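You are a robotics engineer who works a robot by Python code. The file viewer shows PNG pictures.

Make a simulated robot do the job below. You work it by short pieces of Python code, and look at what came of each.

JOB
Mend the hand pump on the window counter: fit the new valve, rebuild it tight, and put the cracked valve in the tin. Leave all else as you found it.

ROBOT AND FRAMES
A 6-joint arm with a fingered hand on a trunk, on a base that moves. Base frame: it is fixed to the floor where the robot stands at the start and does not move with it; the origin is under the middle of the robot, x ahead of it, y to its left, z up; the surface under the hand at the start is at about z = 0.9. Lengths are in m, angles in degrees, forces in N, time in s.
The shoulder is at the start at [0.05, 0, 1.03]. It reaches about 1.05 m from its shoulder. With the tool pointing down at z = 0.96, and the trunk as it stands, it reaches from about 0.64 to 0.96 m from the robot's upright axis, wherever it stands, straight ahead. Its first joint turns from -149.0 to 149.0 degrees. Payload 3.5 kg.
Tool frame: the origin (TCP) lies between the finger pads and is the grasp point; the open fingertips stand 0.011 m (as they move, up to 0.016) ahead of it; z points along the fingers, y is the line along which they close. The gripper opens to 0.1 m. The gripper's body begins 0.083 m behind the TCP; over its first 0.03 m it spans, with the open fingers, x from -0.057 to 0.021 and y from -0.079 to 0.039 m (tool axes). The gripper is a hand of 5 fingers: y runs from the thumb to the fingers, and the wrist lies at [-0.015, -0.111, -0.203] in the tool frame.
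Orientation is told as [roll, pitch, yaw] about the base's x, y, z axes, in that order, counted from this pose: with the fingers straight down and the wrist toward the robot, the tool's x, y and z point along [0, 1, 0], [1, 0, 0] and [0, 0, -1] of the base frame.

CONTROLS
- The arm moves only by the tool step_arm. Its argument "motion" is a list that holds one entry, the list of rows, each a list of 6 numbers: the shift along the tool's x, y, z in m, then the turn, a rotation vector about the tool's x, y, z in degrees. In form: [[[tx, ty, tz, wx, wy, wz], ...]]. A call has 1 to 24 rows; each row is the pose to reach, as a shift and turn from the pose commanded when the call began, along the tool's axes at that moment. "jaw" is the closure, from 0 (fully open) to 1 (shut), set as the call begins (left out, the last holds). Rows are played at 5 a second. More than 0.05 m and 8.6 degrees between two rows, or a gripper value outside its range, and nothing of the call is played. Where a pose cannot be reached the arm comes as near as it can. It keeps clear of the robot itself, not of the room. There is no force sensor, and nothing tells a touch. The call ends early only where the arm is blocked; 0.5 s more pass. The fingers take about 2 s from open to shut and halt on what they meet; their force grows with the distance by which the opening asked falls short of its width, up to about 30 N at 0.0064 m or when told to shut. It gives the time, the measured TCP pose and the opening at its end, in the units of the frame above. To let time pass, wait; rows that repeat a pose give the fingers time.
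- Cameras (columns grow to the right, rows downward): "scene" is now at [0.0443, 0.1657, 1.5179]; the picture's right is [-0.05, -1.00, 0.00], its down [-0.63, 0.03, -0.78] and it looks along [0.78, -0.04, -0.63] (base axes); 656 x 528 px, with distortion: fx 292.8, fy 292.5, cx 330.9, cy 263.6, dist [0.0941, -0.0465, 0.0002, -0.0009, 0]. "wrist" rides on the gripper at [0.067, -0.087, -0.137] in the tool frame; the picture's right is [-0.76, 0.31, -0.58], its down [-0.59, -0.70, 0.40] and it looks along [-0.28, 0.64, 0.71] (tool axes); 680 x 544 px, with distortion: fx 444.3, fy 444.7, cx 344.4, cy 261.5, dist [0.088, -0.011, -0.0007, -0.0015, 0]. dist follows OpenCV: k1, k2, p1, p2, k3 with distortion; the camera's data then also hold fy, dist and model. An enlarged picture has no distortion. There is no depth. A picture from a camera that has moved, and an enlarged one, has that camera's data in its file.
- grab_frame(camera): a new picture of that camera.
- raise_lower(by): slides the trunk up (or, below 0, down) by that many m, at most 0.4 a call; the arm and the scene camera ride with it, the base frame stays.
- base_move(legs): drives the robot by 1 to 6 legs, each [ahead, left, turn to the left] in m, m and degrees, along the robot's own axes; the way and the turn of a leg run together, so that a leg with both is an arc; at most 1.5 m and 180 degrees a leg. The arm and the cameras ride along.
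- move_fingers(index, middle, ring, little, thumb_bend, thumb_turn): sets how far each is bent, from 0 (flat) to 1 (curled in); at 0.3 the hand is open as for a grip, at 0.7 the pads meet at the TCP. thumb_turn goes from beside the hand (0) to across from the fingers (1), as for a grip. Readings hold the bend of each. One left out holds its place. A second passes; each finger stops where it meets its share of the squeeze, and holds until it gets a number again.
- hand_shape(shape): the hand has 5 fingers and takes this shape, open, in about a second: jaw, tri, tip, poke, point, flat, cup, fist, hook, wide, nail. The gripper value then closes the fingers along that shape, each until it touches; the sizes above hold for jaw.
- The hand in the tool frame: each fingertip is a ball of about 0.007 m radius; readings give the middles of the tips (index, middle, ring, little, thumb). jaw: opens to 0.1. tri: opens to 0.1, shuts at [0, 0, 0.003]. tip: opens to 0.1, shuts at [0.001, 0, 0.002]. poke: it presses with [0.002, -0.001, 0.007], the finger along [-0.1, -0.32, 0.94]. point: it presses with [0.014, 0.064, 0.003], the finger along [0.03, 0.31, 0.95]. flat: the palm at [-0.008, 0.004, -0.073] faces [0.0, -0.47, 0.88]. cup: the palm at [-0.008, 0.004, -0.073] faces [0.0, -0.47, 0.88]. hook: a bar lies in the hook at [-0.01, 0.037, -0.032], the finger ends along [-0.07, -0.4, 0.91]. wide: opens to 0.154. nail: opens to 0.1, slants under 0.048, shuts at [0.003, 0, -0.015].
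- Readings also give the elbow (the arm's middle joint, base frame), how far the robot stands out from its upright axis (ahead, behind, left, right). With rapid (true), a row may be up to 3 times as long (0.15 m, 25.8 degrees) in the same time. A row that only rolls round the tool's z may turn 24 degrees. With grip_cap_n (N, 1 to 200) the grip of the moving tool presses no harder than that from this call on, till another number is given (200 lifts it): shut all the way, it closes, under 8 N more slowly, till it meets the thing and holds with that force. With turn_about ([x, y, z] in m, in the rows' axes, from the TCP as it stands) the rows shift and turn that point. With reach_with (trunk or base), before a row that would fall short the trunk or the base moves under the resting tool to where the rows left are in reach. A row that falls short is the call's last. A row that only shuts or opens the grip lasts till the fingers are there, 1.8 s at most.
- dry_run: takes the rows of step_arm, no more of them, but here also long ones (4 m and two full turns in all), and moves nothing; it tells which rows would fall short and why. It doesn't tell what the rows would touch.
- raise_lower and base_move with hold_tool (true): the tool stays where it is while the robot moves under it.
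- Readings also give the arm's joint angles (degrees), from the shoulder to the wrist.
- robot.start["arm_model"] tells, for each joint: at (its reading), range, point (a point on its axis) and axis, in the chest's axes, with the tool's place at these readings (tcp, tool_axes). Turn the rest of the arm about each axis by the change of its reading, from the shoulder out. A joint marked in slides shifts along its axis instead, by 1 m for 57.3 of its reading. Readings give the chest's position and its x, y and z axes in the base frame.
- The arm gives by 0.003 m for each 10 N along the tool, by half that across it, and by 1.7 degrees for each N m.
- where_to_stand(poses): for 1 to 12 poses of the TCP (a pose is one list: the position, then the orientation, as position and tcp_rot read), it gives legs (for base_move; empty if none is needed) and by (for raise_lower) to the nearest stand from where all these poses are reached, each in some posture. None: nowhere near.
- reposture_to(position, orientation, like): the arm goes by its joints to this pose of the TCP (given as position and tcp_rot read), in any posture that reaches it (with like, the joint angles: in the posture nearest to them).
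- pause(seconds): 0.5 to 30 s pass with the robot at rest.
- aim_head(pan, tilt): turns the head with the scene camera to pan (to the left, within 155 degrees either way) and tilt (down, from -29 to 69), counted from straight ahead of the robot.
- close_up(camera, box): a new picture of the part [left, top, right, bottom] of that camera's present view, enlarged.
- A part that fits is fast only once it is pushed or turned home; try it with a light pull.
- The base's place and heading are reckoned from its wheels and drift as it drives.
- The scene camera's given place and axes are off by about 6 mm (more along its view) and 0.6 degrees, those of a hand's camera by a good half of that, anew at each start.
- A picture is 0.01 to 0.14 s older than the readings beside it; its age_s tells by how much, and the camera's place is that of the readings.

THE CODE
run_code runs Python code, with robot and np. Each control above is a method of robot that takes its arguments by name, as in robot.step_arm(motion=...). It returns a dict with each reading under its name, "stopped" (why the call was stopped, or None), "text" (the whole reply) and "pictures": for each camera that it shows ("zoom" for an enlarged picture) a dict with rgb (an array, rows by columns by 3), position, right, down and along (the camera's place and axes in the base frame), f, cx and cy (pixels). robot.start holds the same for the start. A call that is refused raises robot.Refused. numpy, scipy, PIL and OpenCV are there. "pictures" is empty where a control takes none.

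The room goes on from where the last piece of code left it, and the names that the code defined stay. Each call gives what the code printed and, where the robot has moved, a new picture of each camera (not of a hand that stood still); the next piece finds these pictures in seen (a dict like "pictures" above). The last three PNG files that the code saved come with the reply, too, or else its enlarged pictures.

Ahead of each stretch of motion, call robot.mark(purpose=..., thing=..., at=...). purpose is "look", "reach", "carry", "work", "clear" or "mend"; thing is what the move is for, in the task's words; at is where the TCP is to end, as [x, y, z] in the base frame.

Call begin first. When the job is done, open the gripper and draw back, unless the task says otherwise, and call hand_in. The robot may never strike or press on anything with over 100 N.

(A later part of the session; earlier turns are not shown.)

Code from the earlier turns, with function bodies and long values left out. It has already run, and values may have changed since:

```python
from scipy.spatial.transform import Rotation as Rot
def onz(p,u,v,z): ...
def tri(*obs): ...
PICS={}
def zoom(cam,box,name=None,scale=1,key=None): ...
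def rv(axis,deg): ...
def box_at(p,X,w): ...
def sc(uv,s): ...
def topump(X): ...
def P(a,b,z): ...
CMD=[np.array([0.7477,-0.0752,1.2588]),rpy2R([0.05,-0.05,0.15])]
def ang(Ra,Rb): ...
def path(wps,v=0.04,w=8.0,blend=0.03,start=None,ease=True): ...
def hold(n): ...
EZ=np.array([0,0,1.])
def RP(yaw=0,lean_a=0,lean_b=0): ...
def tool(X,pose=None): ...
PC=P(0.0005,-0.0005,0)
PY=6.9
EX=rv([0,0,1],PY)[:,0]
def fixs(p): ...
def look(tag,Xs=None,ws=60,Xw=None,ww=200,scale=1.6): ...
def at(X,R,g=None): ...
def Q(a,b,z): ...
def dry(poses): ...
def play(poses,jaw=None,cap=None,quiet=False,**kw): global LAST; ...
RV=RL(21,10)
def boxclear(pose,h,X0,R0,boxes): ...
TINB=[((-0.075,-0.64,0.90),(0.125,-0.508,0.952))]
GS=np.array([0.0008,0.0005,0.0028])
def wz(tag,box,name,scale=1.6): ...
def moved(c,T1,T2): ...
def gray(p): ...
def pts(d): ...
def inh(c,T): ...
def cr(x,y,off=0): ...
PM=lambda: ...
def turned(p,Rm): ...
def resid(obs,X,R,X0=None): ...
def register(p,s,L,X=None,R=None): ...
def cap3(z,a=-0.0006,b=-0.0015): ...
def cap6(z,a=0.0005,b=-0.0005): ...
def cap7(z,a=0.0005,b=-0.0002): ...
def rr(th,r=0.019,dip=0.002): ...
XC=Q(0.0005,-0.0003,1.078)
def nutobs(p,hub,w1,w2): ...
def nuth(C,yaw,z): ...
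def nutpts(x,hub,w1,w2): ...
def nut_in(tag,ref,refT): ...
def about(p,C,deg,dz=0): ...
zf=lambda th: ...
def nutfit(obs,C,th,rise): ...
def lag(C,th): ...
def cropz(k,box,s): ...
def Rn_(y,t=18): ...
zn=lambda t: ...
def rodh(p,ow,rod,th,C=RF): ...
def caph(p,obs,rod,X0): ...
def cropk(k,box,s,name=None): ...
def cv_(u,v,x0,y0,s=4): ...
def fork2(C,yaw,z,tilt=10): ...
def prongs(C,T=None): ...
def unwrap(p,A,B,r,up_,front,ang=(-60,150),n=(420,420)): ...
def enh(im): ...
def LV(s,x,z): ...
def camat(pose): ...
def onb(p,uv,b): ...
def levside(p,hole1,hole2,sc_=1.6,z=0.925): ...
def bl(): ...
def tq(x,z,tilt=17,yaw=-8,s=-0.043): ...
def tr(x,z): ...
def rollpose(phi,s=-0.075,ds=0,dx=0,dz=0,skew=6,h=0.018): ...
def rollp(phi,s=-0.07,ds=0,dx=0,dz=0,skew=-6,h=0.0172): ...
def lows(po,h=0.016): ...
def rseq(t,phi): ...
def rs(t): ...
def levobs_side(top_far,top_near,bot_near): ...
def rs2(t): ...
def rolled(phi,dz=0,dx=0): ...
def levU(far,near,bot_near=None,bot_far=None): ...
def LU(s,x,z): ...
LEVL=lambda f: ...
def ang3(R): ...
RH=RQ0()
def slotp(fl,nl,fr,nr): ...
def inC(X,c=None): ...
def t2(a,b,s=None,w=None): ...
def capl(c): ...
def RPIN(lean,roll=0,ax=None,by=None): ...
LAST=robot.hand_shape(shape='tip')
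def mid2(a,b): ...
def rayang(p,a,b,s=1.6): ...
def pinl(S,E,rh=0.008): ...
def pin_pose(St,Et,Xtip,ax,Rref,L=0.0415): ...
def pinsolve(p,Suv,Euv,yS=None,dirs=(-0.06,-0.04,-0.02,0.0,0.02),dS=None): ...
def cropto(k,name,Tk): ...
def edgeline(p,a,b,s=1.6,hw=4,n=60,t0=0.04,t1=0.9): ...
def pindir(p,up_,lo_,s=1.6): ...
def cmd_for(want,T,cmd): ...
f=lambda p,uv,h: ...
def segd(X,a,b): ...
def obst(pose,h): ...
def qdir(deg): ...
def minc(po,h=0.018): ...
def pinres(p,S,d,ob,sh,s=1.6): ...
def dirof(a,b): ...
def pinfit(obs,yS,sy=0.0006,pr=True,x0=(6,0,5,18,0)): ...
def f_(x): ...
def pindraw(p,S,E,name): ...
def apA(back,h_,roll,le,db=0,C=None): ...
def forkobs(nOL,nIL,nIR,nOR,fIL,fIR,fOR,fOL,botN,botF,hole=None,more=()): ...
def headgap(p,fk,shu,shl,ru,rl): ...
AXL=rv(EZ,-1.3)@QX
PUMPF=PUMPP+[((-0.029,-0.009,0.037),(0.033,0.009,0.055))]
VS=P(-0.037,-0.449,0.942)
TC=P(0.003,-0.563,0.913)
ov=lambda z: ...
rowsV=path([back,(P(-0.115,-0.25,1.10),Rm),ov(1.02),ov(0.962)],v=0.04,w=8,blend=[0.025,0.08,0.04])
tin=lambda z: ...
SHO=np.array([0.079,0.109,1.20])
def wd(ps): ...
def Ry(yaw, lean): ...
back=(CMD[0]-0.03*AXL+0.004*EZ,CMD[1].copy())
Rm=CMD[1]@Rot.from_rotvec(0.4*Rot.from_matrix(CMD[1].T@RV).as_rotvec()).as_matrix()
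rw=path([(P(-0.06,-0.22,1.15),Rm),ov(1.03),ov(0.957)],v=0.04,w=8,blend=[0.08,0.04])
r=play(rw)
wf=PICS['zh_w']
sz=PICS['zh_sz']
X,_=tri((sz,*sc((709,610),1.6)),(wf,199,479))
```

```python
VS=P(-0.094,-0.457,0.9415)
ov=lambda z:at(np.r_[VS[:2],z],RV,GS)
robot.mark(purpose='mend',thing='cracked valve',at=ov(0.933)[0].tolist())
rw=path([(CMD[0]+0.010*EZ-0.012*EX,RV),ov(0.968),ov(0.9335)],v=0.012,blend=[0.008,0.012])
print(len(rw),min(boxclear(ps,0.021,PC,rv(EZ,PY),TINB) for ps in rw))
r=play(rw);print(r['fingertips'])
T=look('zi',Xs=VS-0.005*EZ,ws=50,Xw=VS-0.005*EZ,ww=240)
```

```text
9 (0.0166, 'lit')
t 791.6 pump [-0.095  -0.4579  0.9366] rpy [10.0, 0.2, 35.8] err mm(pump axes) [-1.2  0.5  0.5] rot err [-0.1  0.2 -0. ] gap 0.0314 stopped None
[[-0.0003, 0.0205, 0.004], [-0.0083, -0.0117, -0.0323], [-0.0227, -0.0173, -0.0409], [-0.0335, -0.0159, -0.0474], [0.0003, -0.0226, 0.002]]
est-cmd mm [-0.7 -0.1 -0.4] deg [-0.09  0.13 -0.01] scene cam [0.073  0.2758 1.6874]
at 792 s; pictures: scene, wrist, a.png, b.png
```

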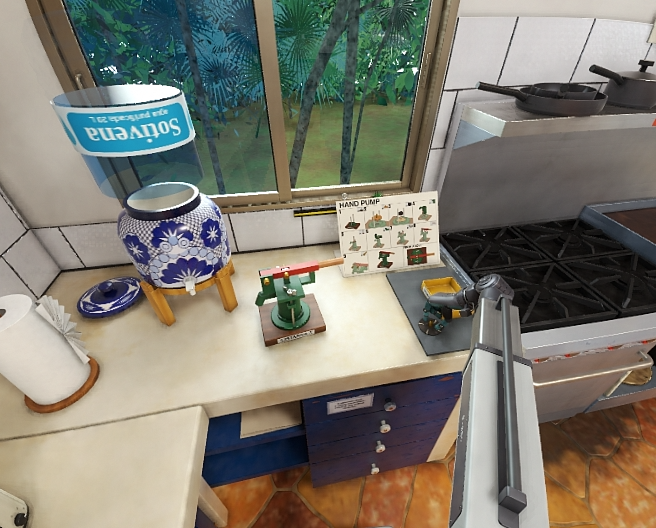

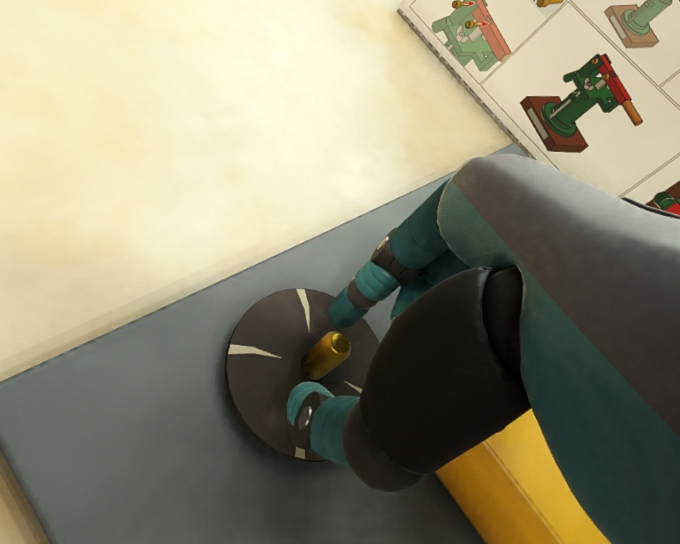

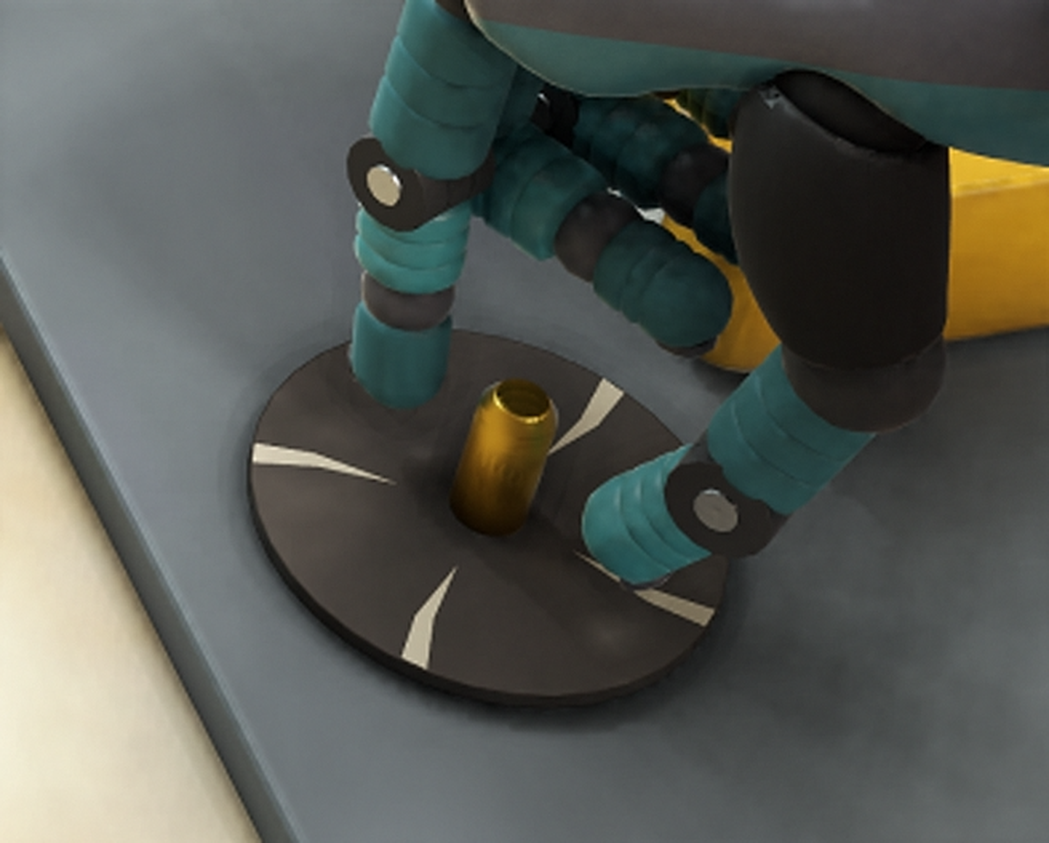

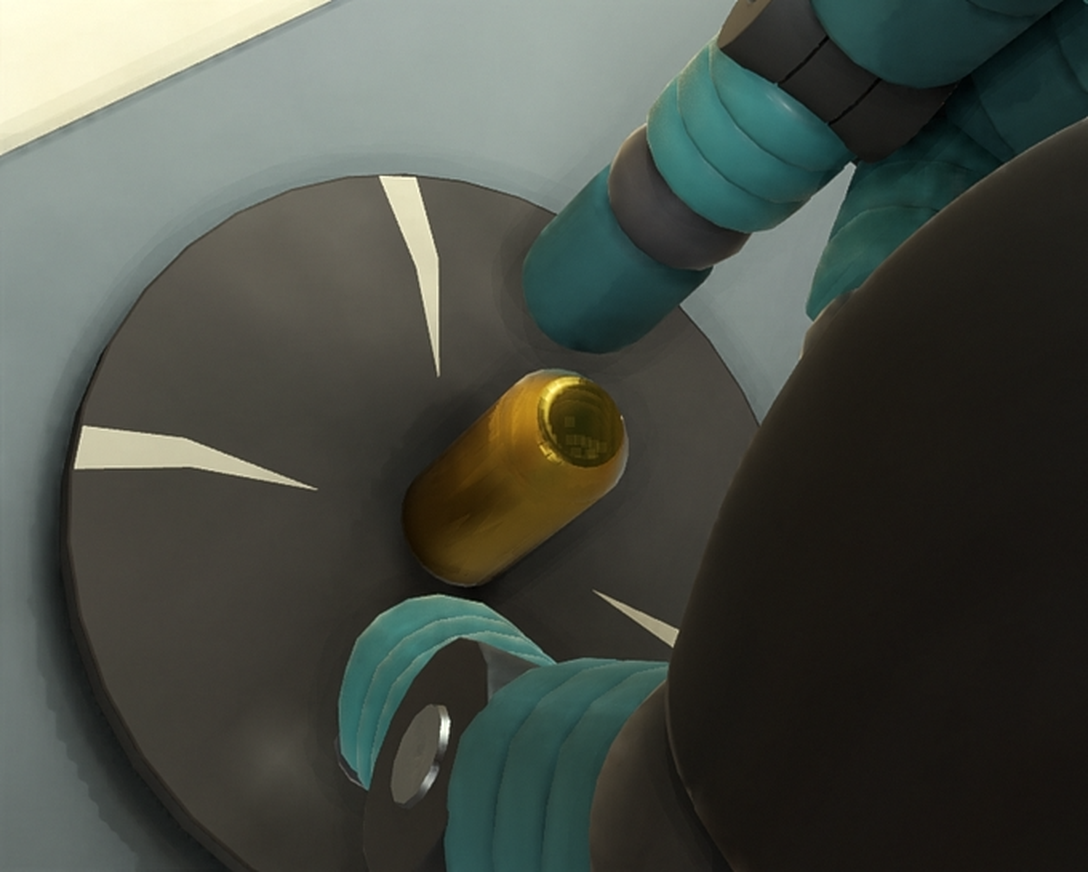

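```python
W=PICS['zi_wz'];T=W['T']
X,e=tri((PICS['zi_sz'],*sc((523,400),1.6)),(W,*sc((582,421),1.6)));print(topump(X),e)
g=T[1].T@(np.r_[X[:2],X[2]-0.008]-T[0]);print('stem at pinch height in tool frame',g.round(4))
assert abs(g[0]-0.0008)<0.002 and abs(g[1])<0.003
robot.mark(purpose='reach',thing='cracked valve',at=CMD[0].tolist())
r=play(hold(7),jaw=1.0,cap=7);print(r['fingertips'],r['finger_gap'])
tin=lambda z:at(np.r_[TC[:2],z],RV,GS)
robot.mark(purpose='carry',thing='cracked valve',at=tin(0.937)[0].tolist())
r=play([(CMD[0]+d*EZ,CMD[1].copy()) for d in (0.003,0.009,0.018,0.027)]);print(r['fingertips'])
T=look('zj',Xs=VS+0.015*EZ,ws=60,Xw=VS+0.015*EZ,ww=300)
```

```text
[-0.0925 -0.4577  0.9397] [0.0006, 0.0006]
stem at pinch height in tool frame [-0.001   0.0022  0.0039]
t 794.5 pump [-0.0948 -0.458   0.9364] rpy [10.0, 0.2, 35.8] err mm(pump axes) [-1.   0.4  0.3] rot err [-0.1  0.2 -0. ] gap 0.0089 stopped None
[[0.0004, 0.0143, 0.0029], [-0.0092, -0.014, -0.0386], [-0.023, -0.0197, -0.0504], [-0.0309, -0.0188, -0.0596], [0.0003, -0.0078, 0.0021]] 0.0089
t 795.7 pump [-0.0956 -0.4559  0.9631] rpy [10.0, 0.2, 35.8] err mm(pump axes) [-1.8  2.5 -0. ] rot err [-0.1  0.2 -0. ] gap 0.0088 stopped None
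[[0.0008, 0.0144, 0.003], [-0.0072, -0.0164, -0.0481], [-0.0223, -0.0198, -0.0549], [-0.032, -0.0174, -0.063], [0.0003, -0.0078, 0.0021]]
est-cmd mm [-1.6  1.5  0.4] deg [-0.09  0.14  0.01] scene cam [0.073  0.2758 1.6874]
at 796 s; pictures: scene, wrist, a.png, b.png
```

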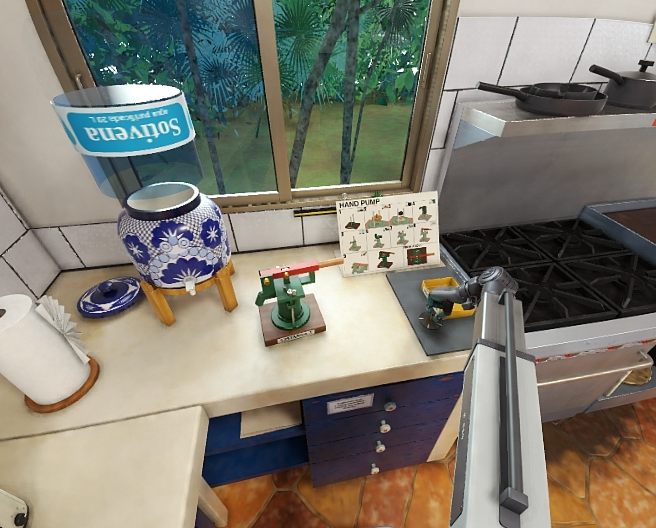

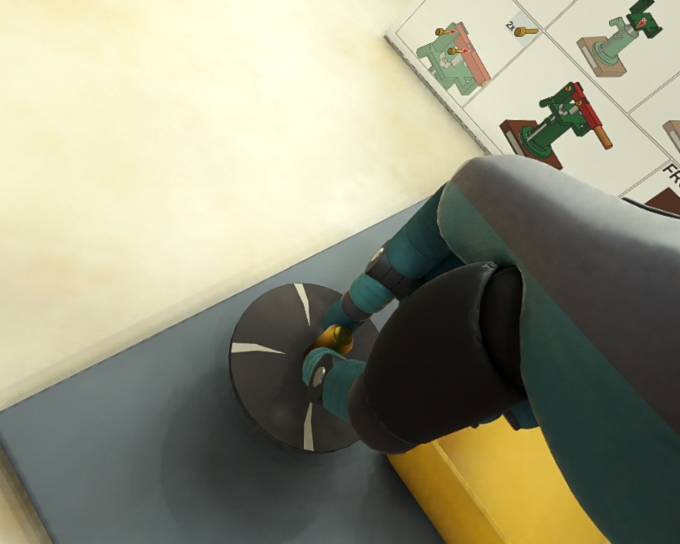

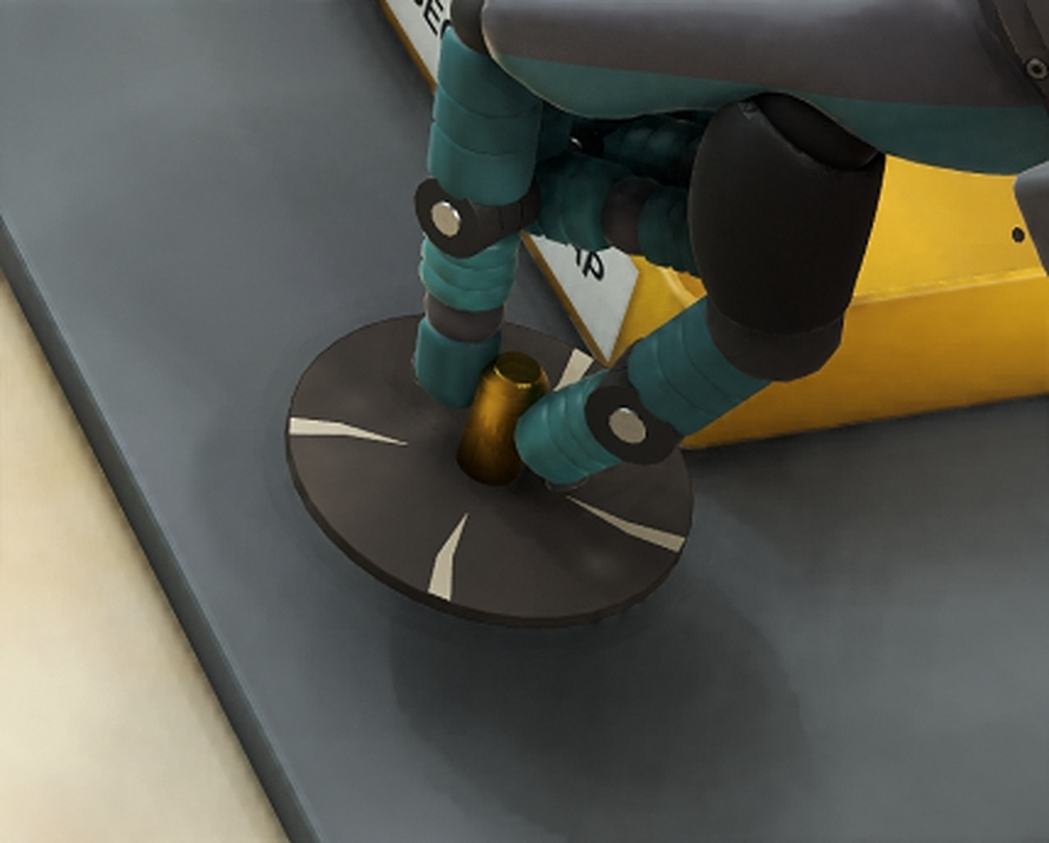

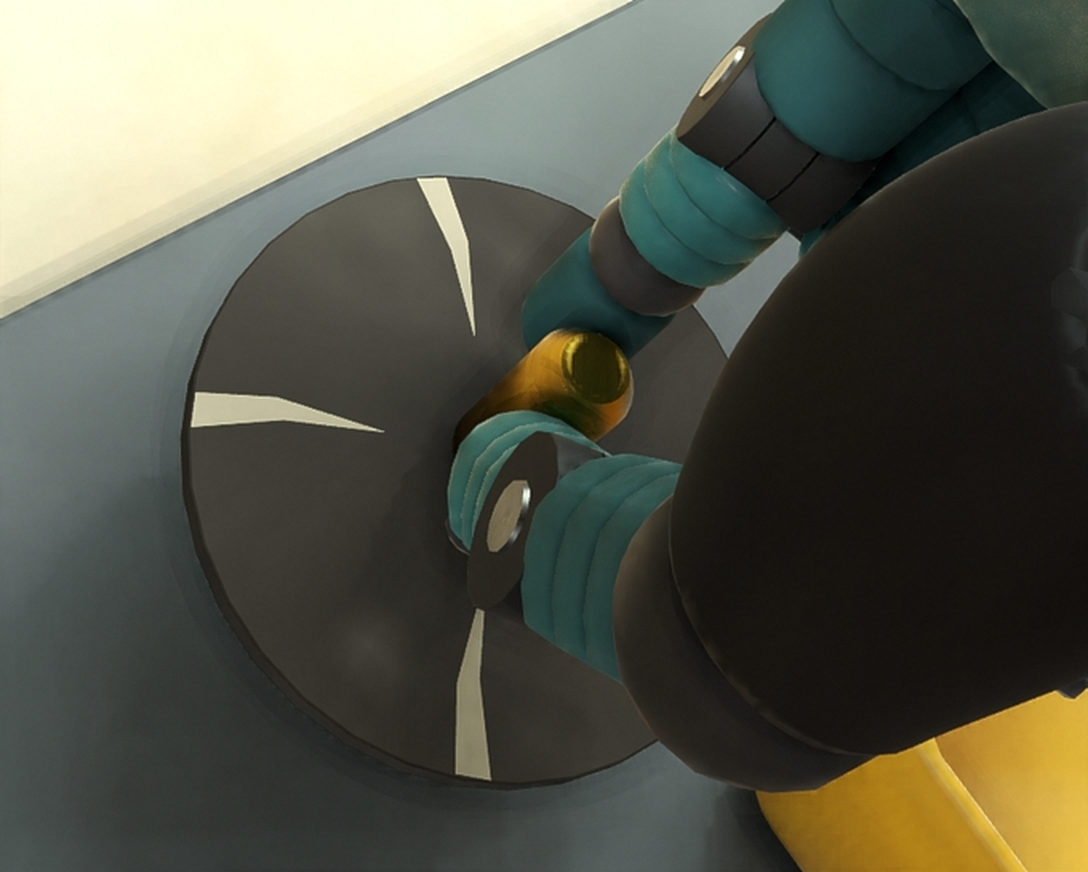

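```python
WALLS=[((-0.078,-0.508,0.9),(0.088,-0.502,0.951)),((-0.078,-0.624,0.9),(0.088,-0.618,0.951)),((-0.078,-0.624,0.9),(-0.071,-0.502,0.951)),((0.08,-0.624,0.9),(0.088,-0.502,0.951))]
rw=path([ov(1.0),tin(1.0),tin(0.942)],v=0.022,blend=[0.025,0.025])
print(len(rw),min(boxclear(ps,0.021,PC,rv(EZ,PY),WALLS) for ps in rw+[tin(0.935)]))
print([np.round(topump(tool(GS,p_)),3).tolist() for p_ in rw])
r=play(rw);print(r['fingertips'])
T=look('zk',Xs=TC+0.02*EZ,ws=80,Xw=TC+0.01*EZ,ww=400)
```

```text
12 (0.0208, 'lit')
[[-0.094, -0.457, 0.972], [-0.092, -0.46, 0.992], [-0.079, -0.474, 1.0], [-0.065, -0.489, 1.0], [-0.05, -0.505, 1.0], [-0.036, -0.52, 1.0], [-0.022, -0.536, 1.0], [-0.008, -0.551, 0.999], [0.002, -0.562, 0.985], [0.003, -0.563, 0.964], [0.003, -0.563, 0.949], [0.003, -0.563, 0.942]]
t 798.5 pump [ 0.0021 -0.5643  0.9445] rpy [10.1, 0.2, 35.7] err mm(pump axes) [-1.1  0.1 -0.1] rot err [-0.   0.2 -0.2] gap 0.0088 stopped None
[[0.0008, 0.0144, 0.003], [-0.0072, -0.0164, -0.0481], [-0.0223, -0.0198, -0.0549], [-0.032, -0.0174, -0.063], [0.0003, -0.0078, 0.0021]]
est-cmd mm [ 0.  -0.1 -0.4] deg [ 0.02  0.23 -0.1 ] scene cam [0.0735 0.2754 1.6874]
at 799 s; pictures: scene, wrist, a.png, b.png
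```

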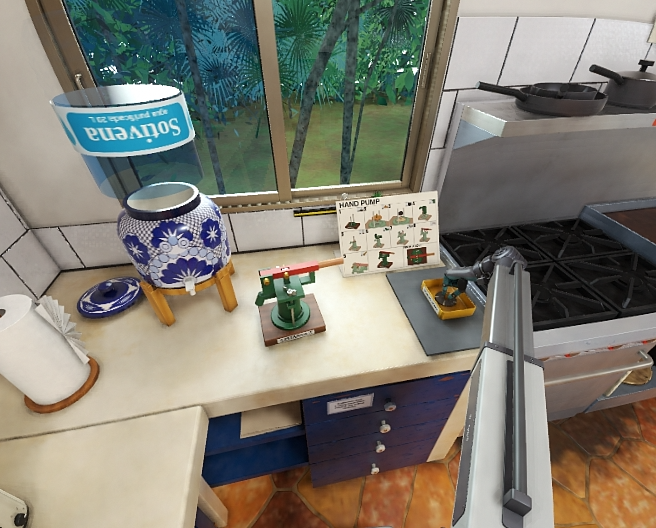

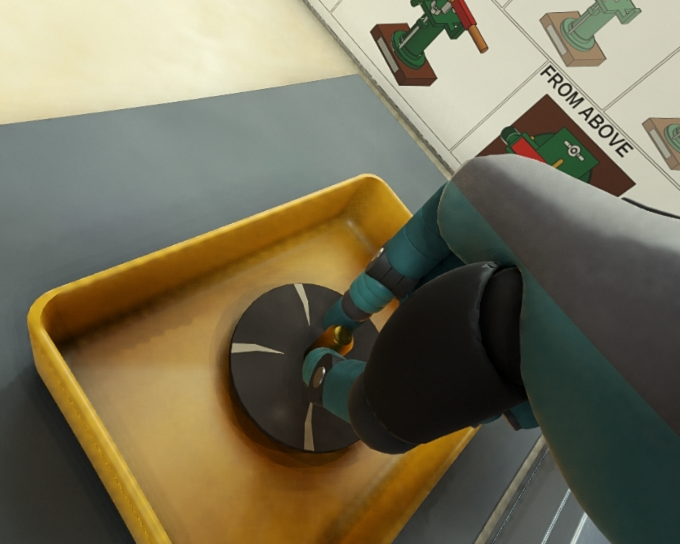

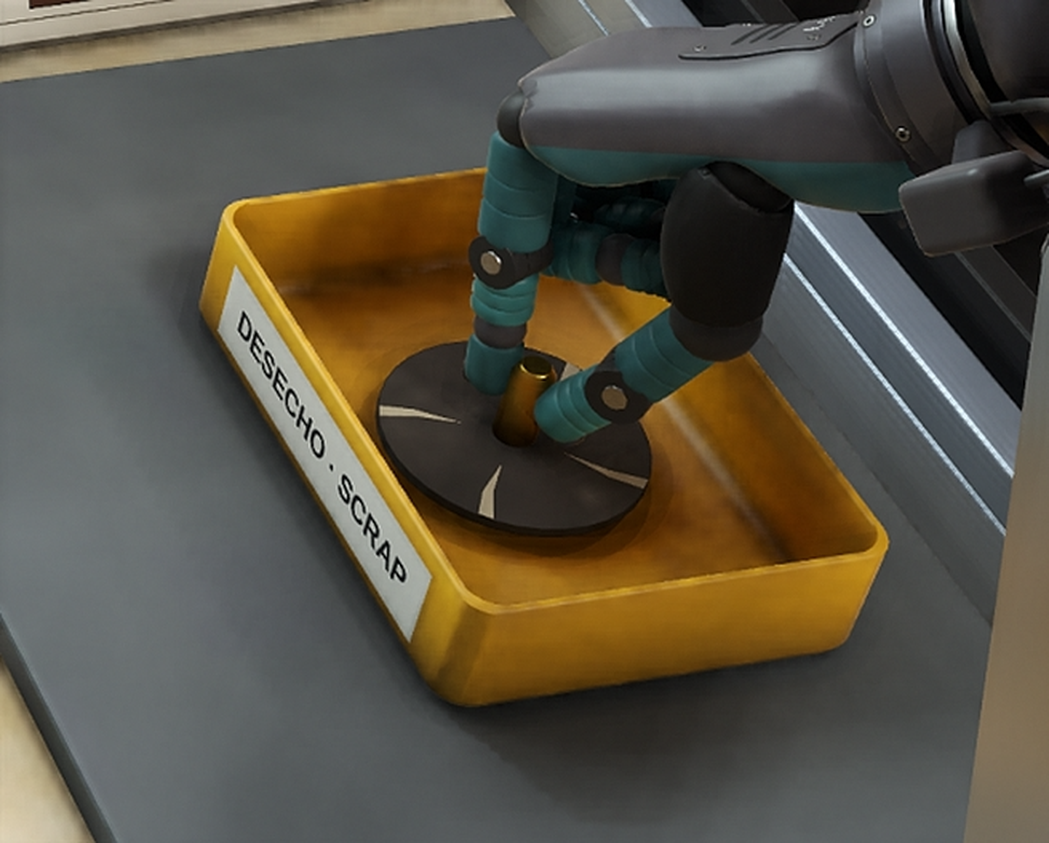

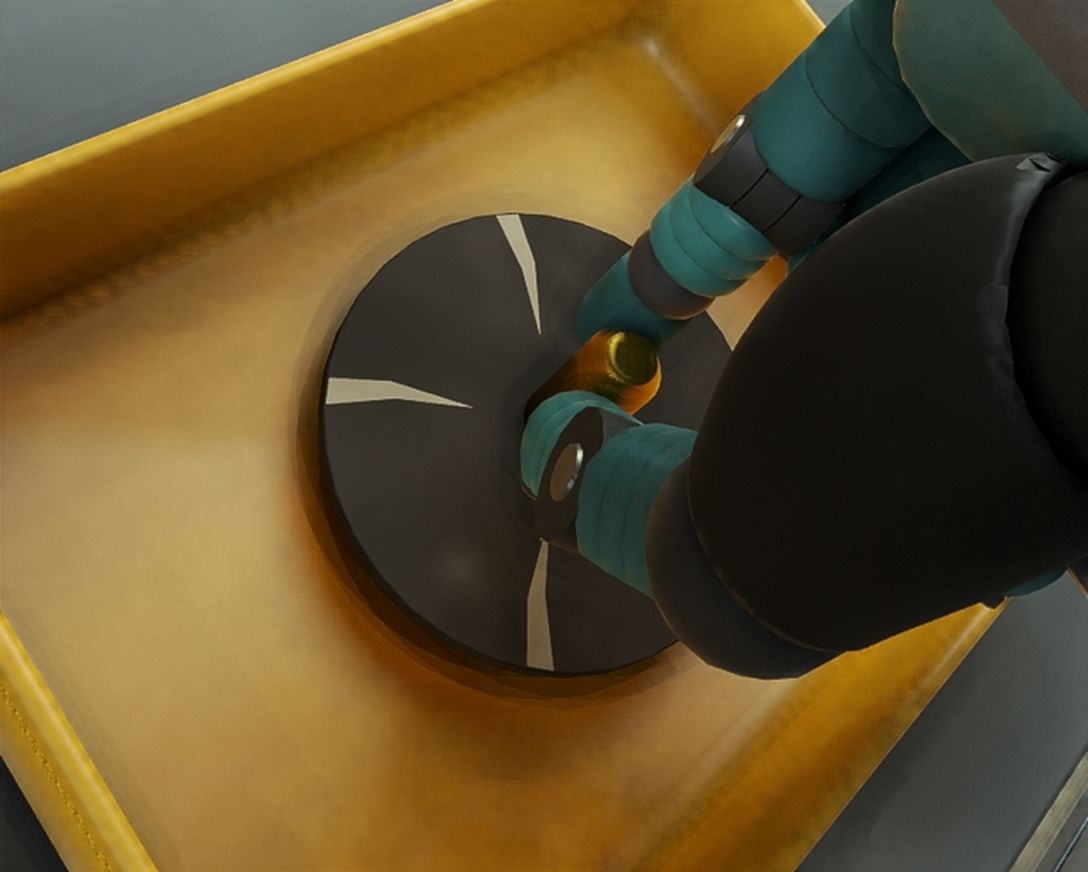

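```python
r=play([tin(0.939),tin(0.937),tin(0.936)],quiet=True)
end=at(P(-0.06,-0.53,1.09),RV,GS)
robot.mark(purpose='clear',thing='cracked valve',at=end[0].tolist())
r=play(hold(3),jaw=0.72);print(r['fingertips'],r['finger_gap'])
assert r['finger_gap']>0.018
rw=path([tin(0.985)],v=0.016)
r=play(rw,quiet=True)
rw=path([tin(1.03),end],v=0.028,blend=0.04);print(min(wd(p_) for p_ in rw))
r=play(rw,jaw=0.0);print(r['fingertips'])
T=look('zl',Xs=TC+0.02*EZ,ws=80)
q=fixs(zoom('scene',box_at(PICS['zl_s'],Q(0,-0.035,1.03),125),'b.png',1.6))
q2=fixs(zoom('scene',box_at(PICS['zl_s'],Q(0,0.02,1.11),55),'c.png',1.6))
```

```text
t 801.4 pump [ 0.0016 -0.5626  0.9387] rpy [10.0, 0.2, 35.8] err mm(pump axes) [-1.6  1.7  0.1] rot err [-0.1  0.2 -0. ] gap 0.0314 stopped None
[[0.0005, 0.0208, 0.0038], [-0.0083, -0.0131, -0.0343], [-0.0244, -0.0165, -0.0412], [-0.033, -0.0169, -0.0496], [-0.0005, -0.0217, 0.0016]] 0.0314
0.704
t 804.8 pump [-0.0603 -0.5309  1.0938] rpy [10.0, 0.2, 35.8] err mm(pump axes) [-0.5  0.5  1.2] rot err [-0.1  0.2 -0. ] gap 0.1 stopped None
[[0.0009, 0.0543, -0.0009], [-0.0086, -0.0118, -0.0321], [-0.0244, -0.0165, -0.0412], [-0.033, -0.0169, -0.0496], [0.0004, -0.0577, 0.0033]]
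est-cmd mm [ 0.2 -0.2  0.8] deg [-0.11  0.19 -0.02] scene cam [0.0732 0.2755 1.6874]
at 805 s; pictures: scene, wrist, a.png, b.png, c.png
```

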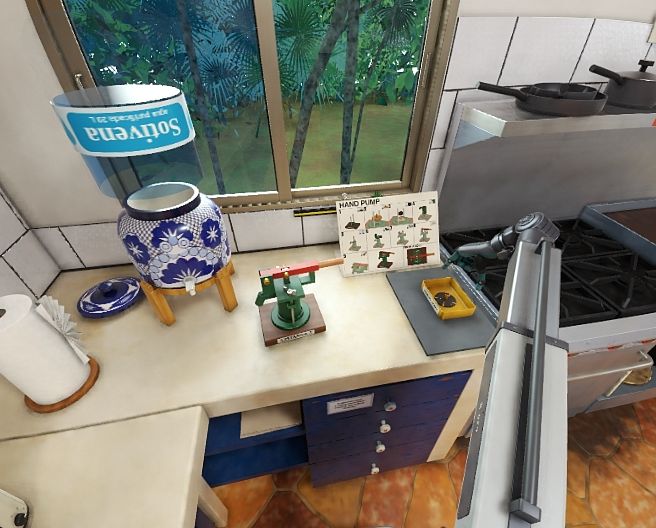

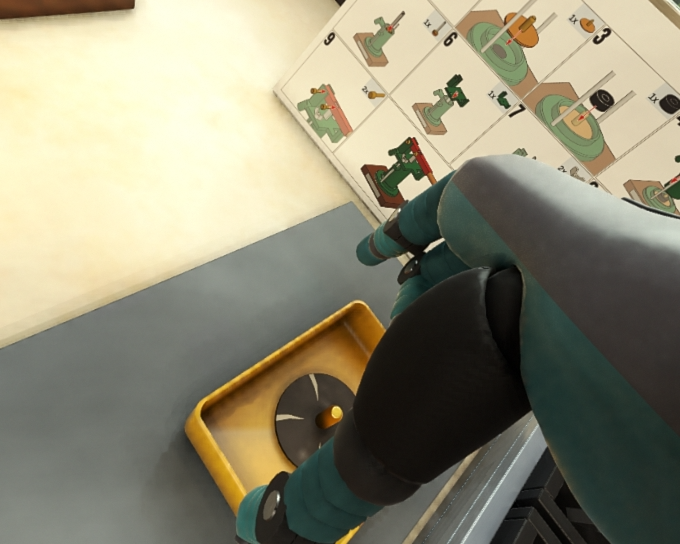

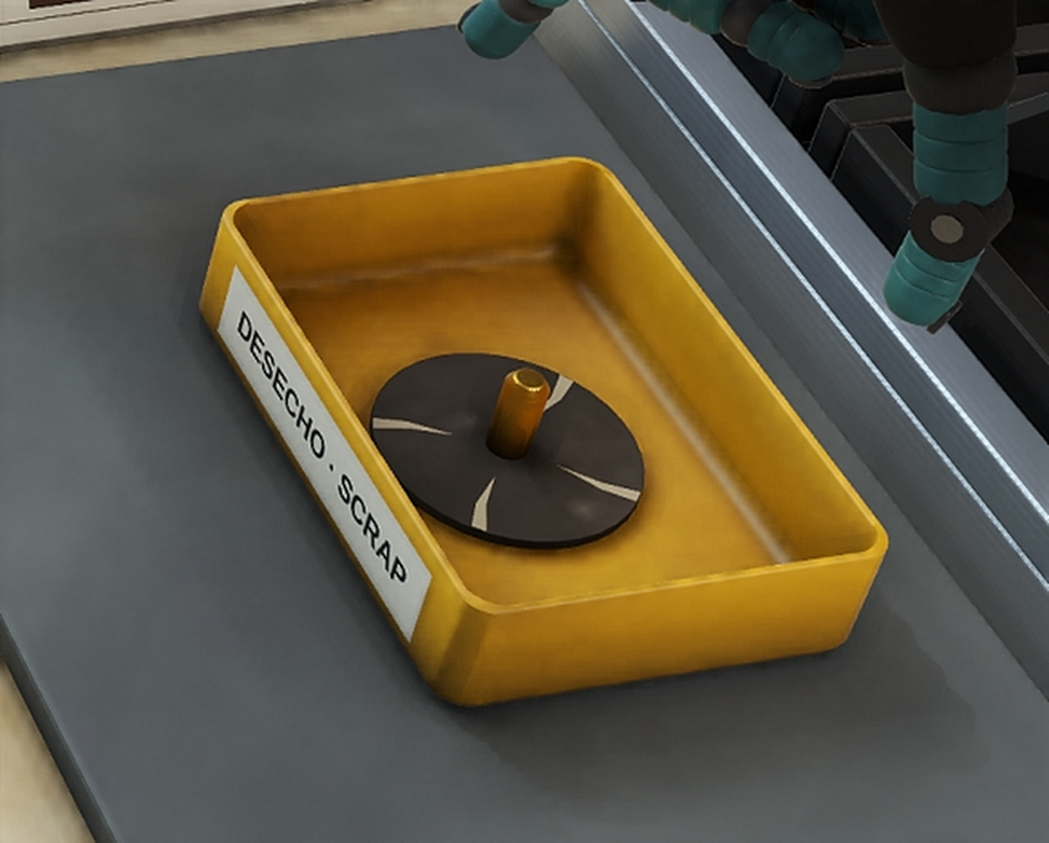

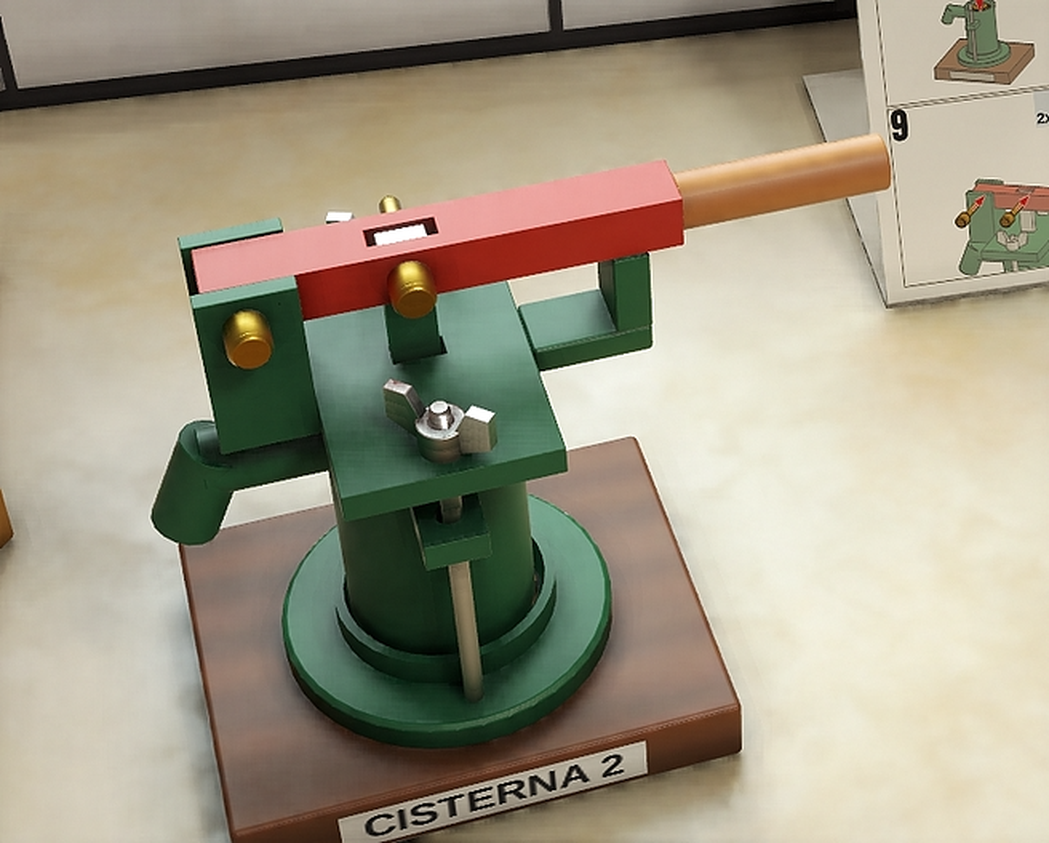

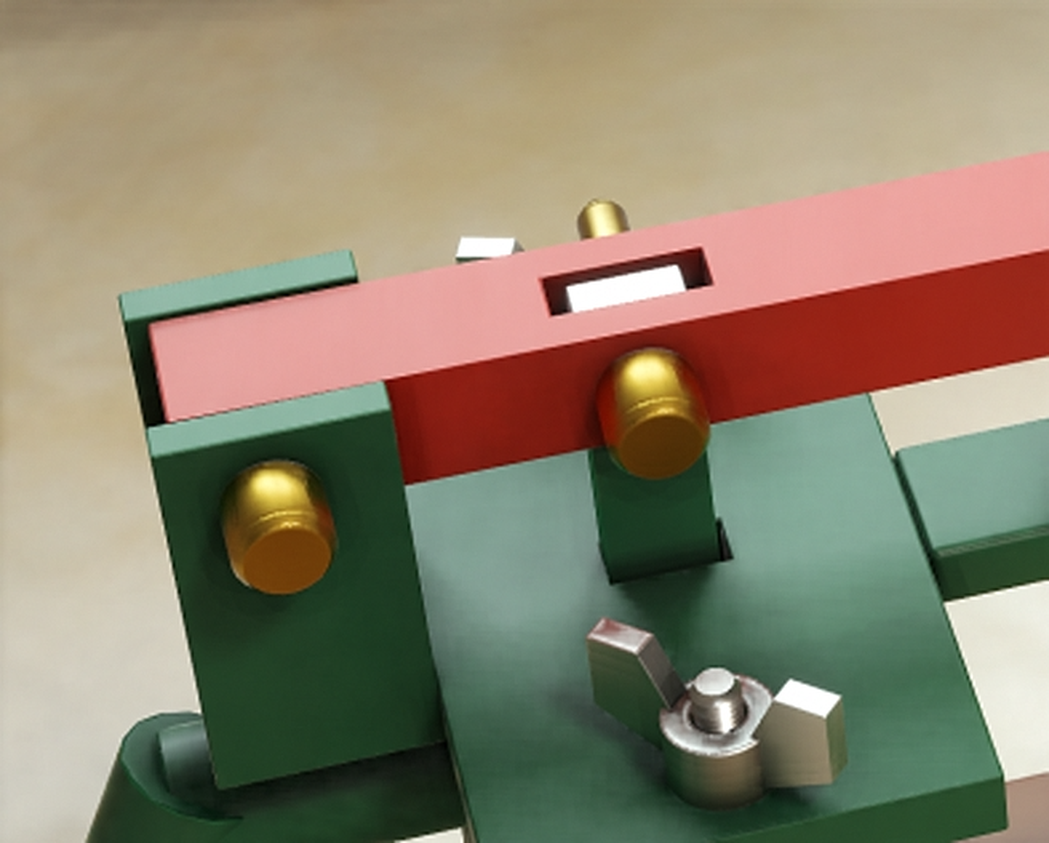

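```python
ks=list(PICS.keys());print(ks[:30])
from PIL import Image
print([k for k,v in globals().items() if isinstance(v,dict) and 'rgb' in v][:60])
Image.fromarray(np.asarray(robot.start['pictures']['scene']['rgb']).astype('uint8')).resize((1049,845),Image.LANCZOS).save('a.png')
k0=[k for k in ks if k.endswith('_s')][0];print(k0,PICS[k0]['position'])
Image.fromarray(np.asarray(PICS[k0]['rgb']).astype('uint8')).resize((1049,845),Image.LANCZOS).save('b.png')
Image.fromarray(np.asarray(PICS['zl_s']['rgb']).astype('uint8')).resize((1049,845),Image.LANCZOS).save('c.png')
```

```text
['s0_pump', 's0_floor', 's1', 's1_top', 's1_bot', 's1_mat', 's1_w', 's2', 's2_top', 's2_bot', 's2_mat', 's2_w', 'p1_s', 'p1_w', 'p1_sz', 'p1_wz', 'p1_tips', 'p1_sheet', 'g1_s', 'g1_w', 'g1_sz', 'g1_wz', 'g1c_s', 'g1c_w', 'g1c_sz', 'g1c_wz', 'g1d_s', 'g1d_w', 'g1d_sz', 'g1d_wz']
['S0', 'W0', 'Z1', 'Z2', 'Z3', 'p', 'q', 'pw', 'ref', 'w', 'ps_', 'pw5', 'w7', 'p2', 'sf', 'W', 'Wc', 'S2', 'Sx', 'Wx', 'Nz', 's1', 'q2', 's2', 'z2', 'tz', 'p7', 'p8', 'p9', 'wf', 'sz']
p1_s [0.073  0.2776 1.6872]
at 805 s; pictures: a.png, b.png, c.png
```

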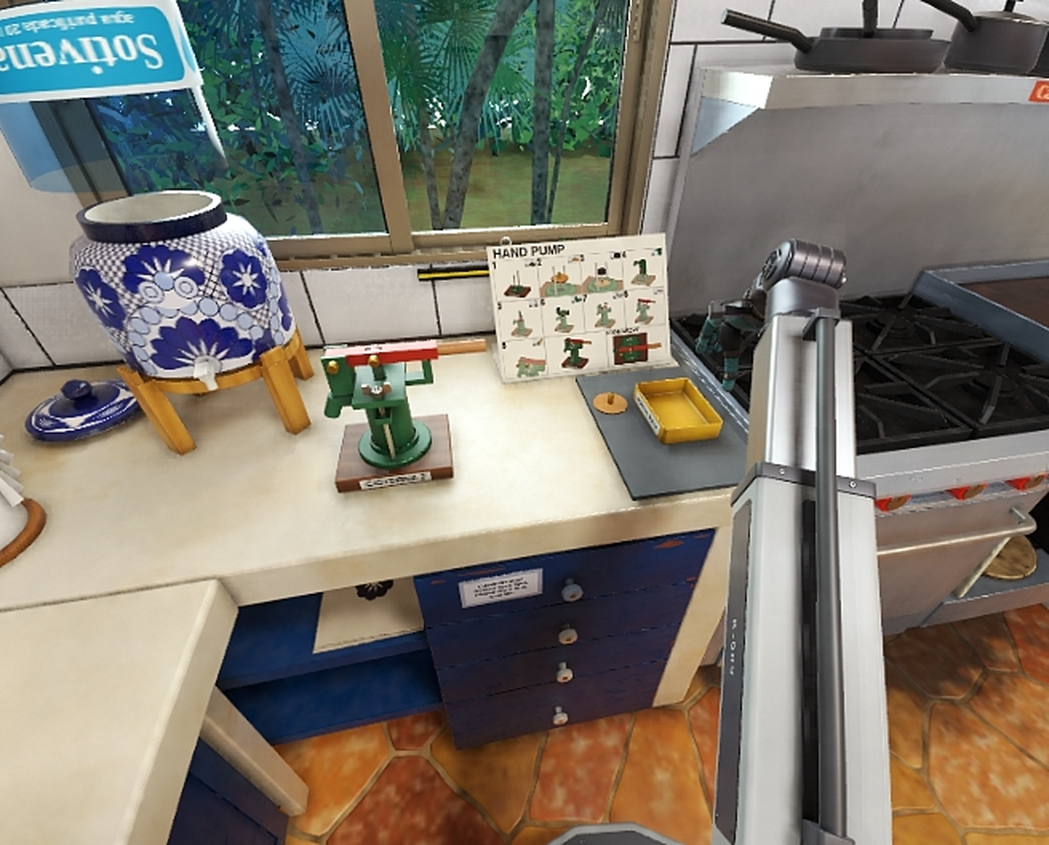

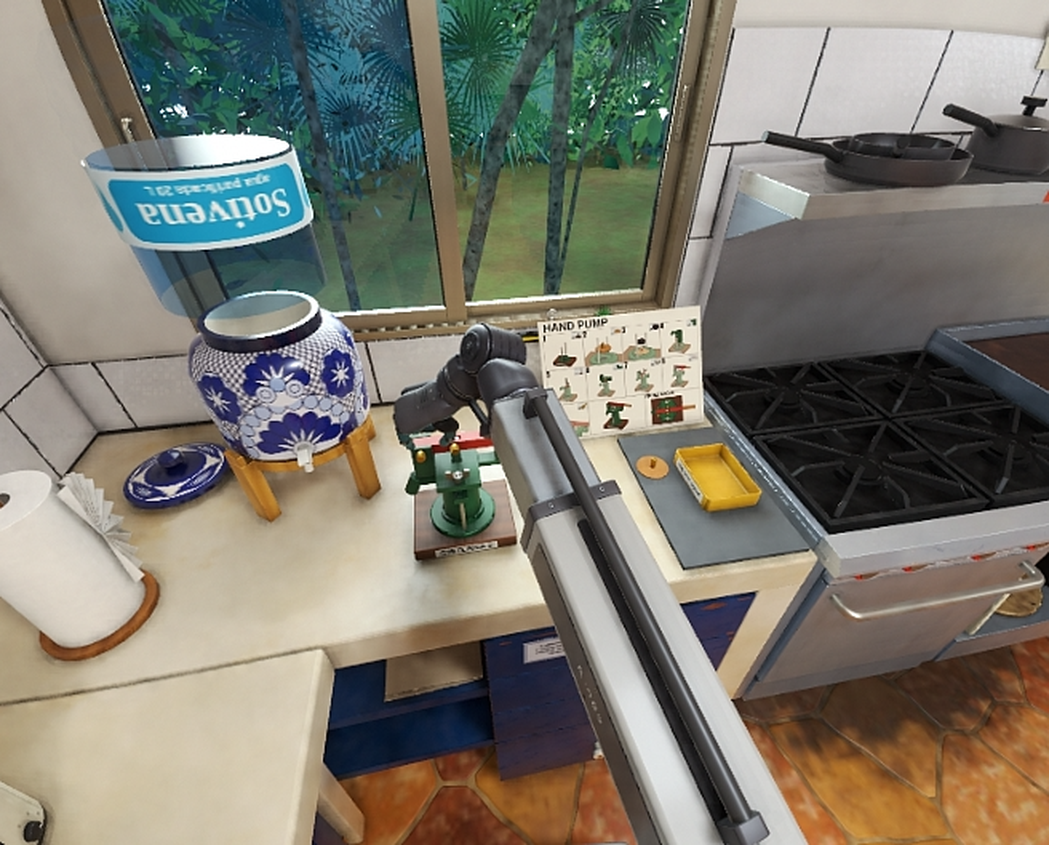

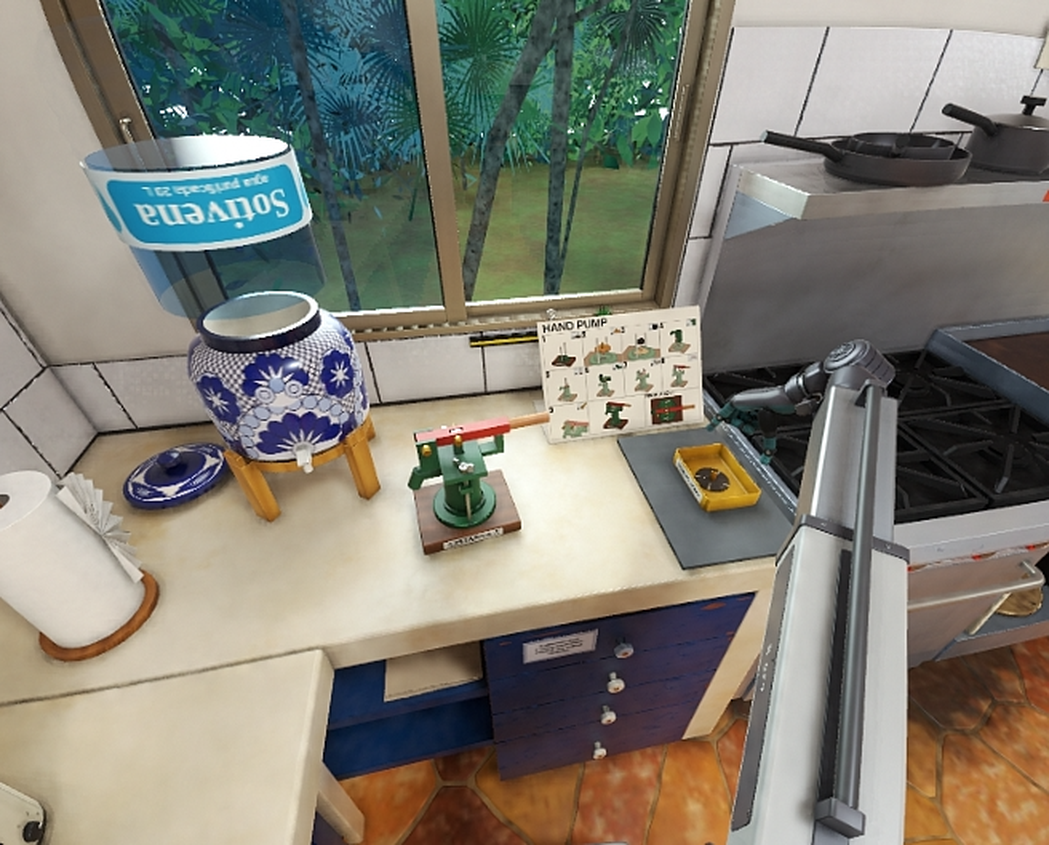

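```python
for k,n in (('s2_top','a.png'),('p1_wz','b.png'),('p1_w','c.png')):
    im=Image.fromarray(np.asarray(PICS[k]['rgb']).astype('uint8'));im=im.resize((int(im.width*1.6),int(im.height*1.6)),Image.LANCZOS);im.save(n);print(k,PICS[k]['position'])
```

```text
s2_top [0.0731 0.2761 1.6887]
p1_wz [0.561  0.3147 1.282 ]
p1_w [0.561  0.3147 1.282 ]
at 805 s; pictures: a.png, b.png, c.png
```

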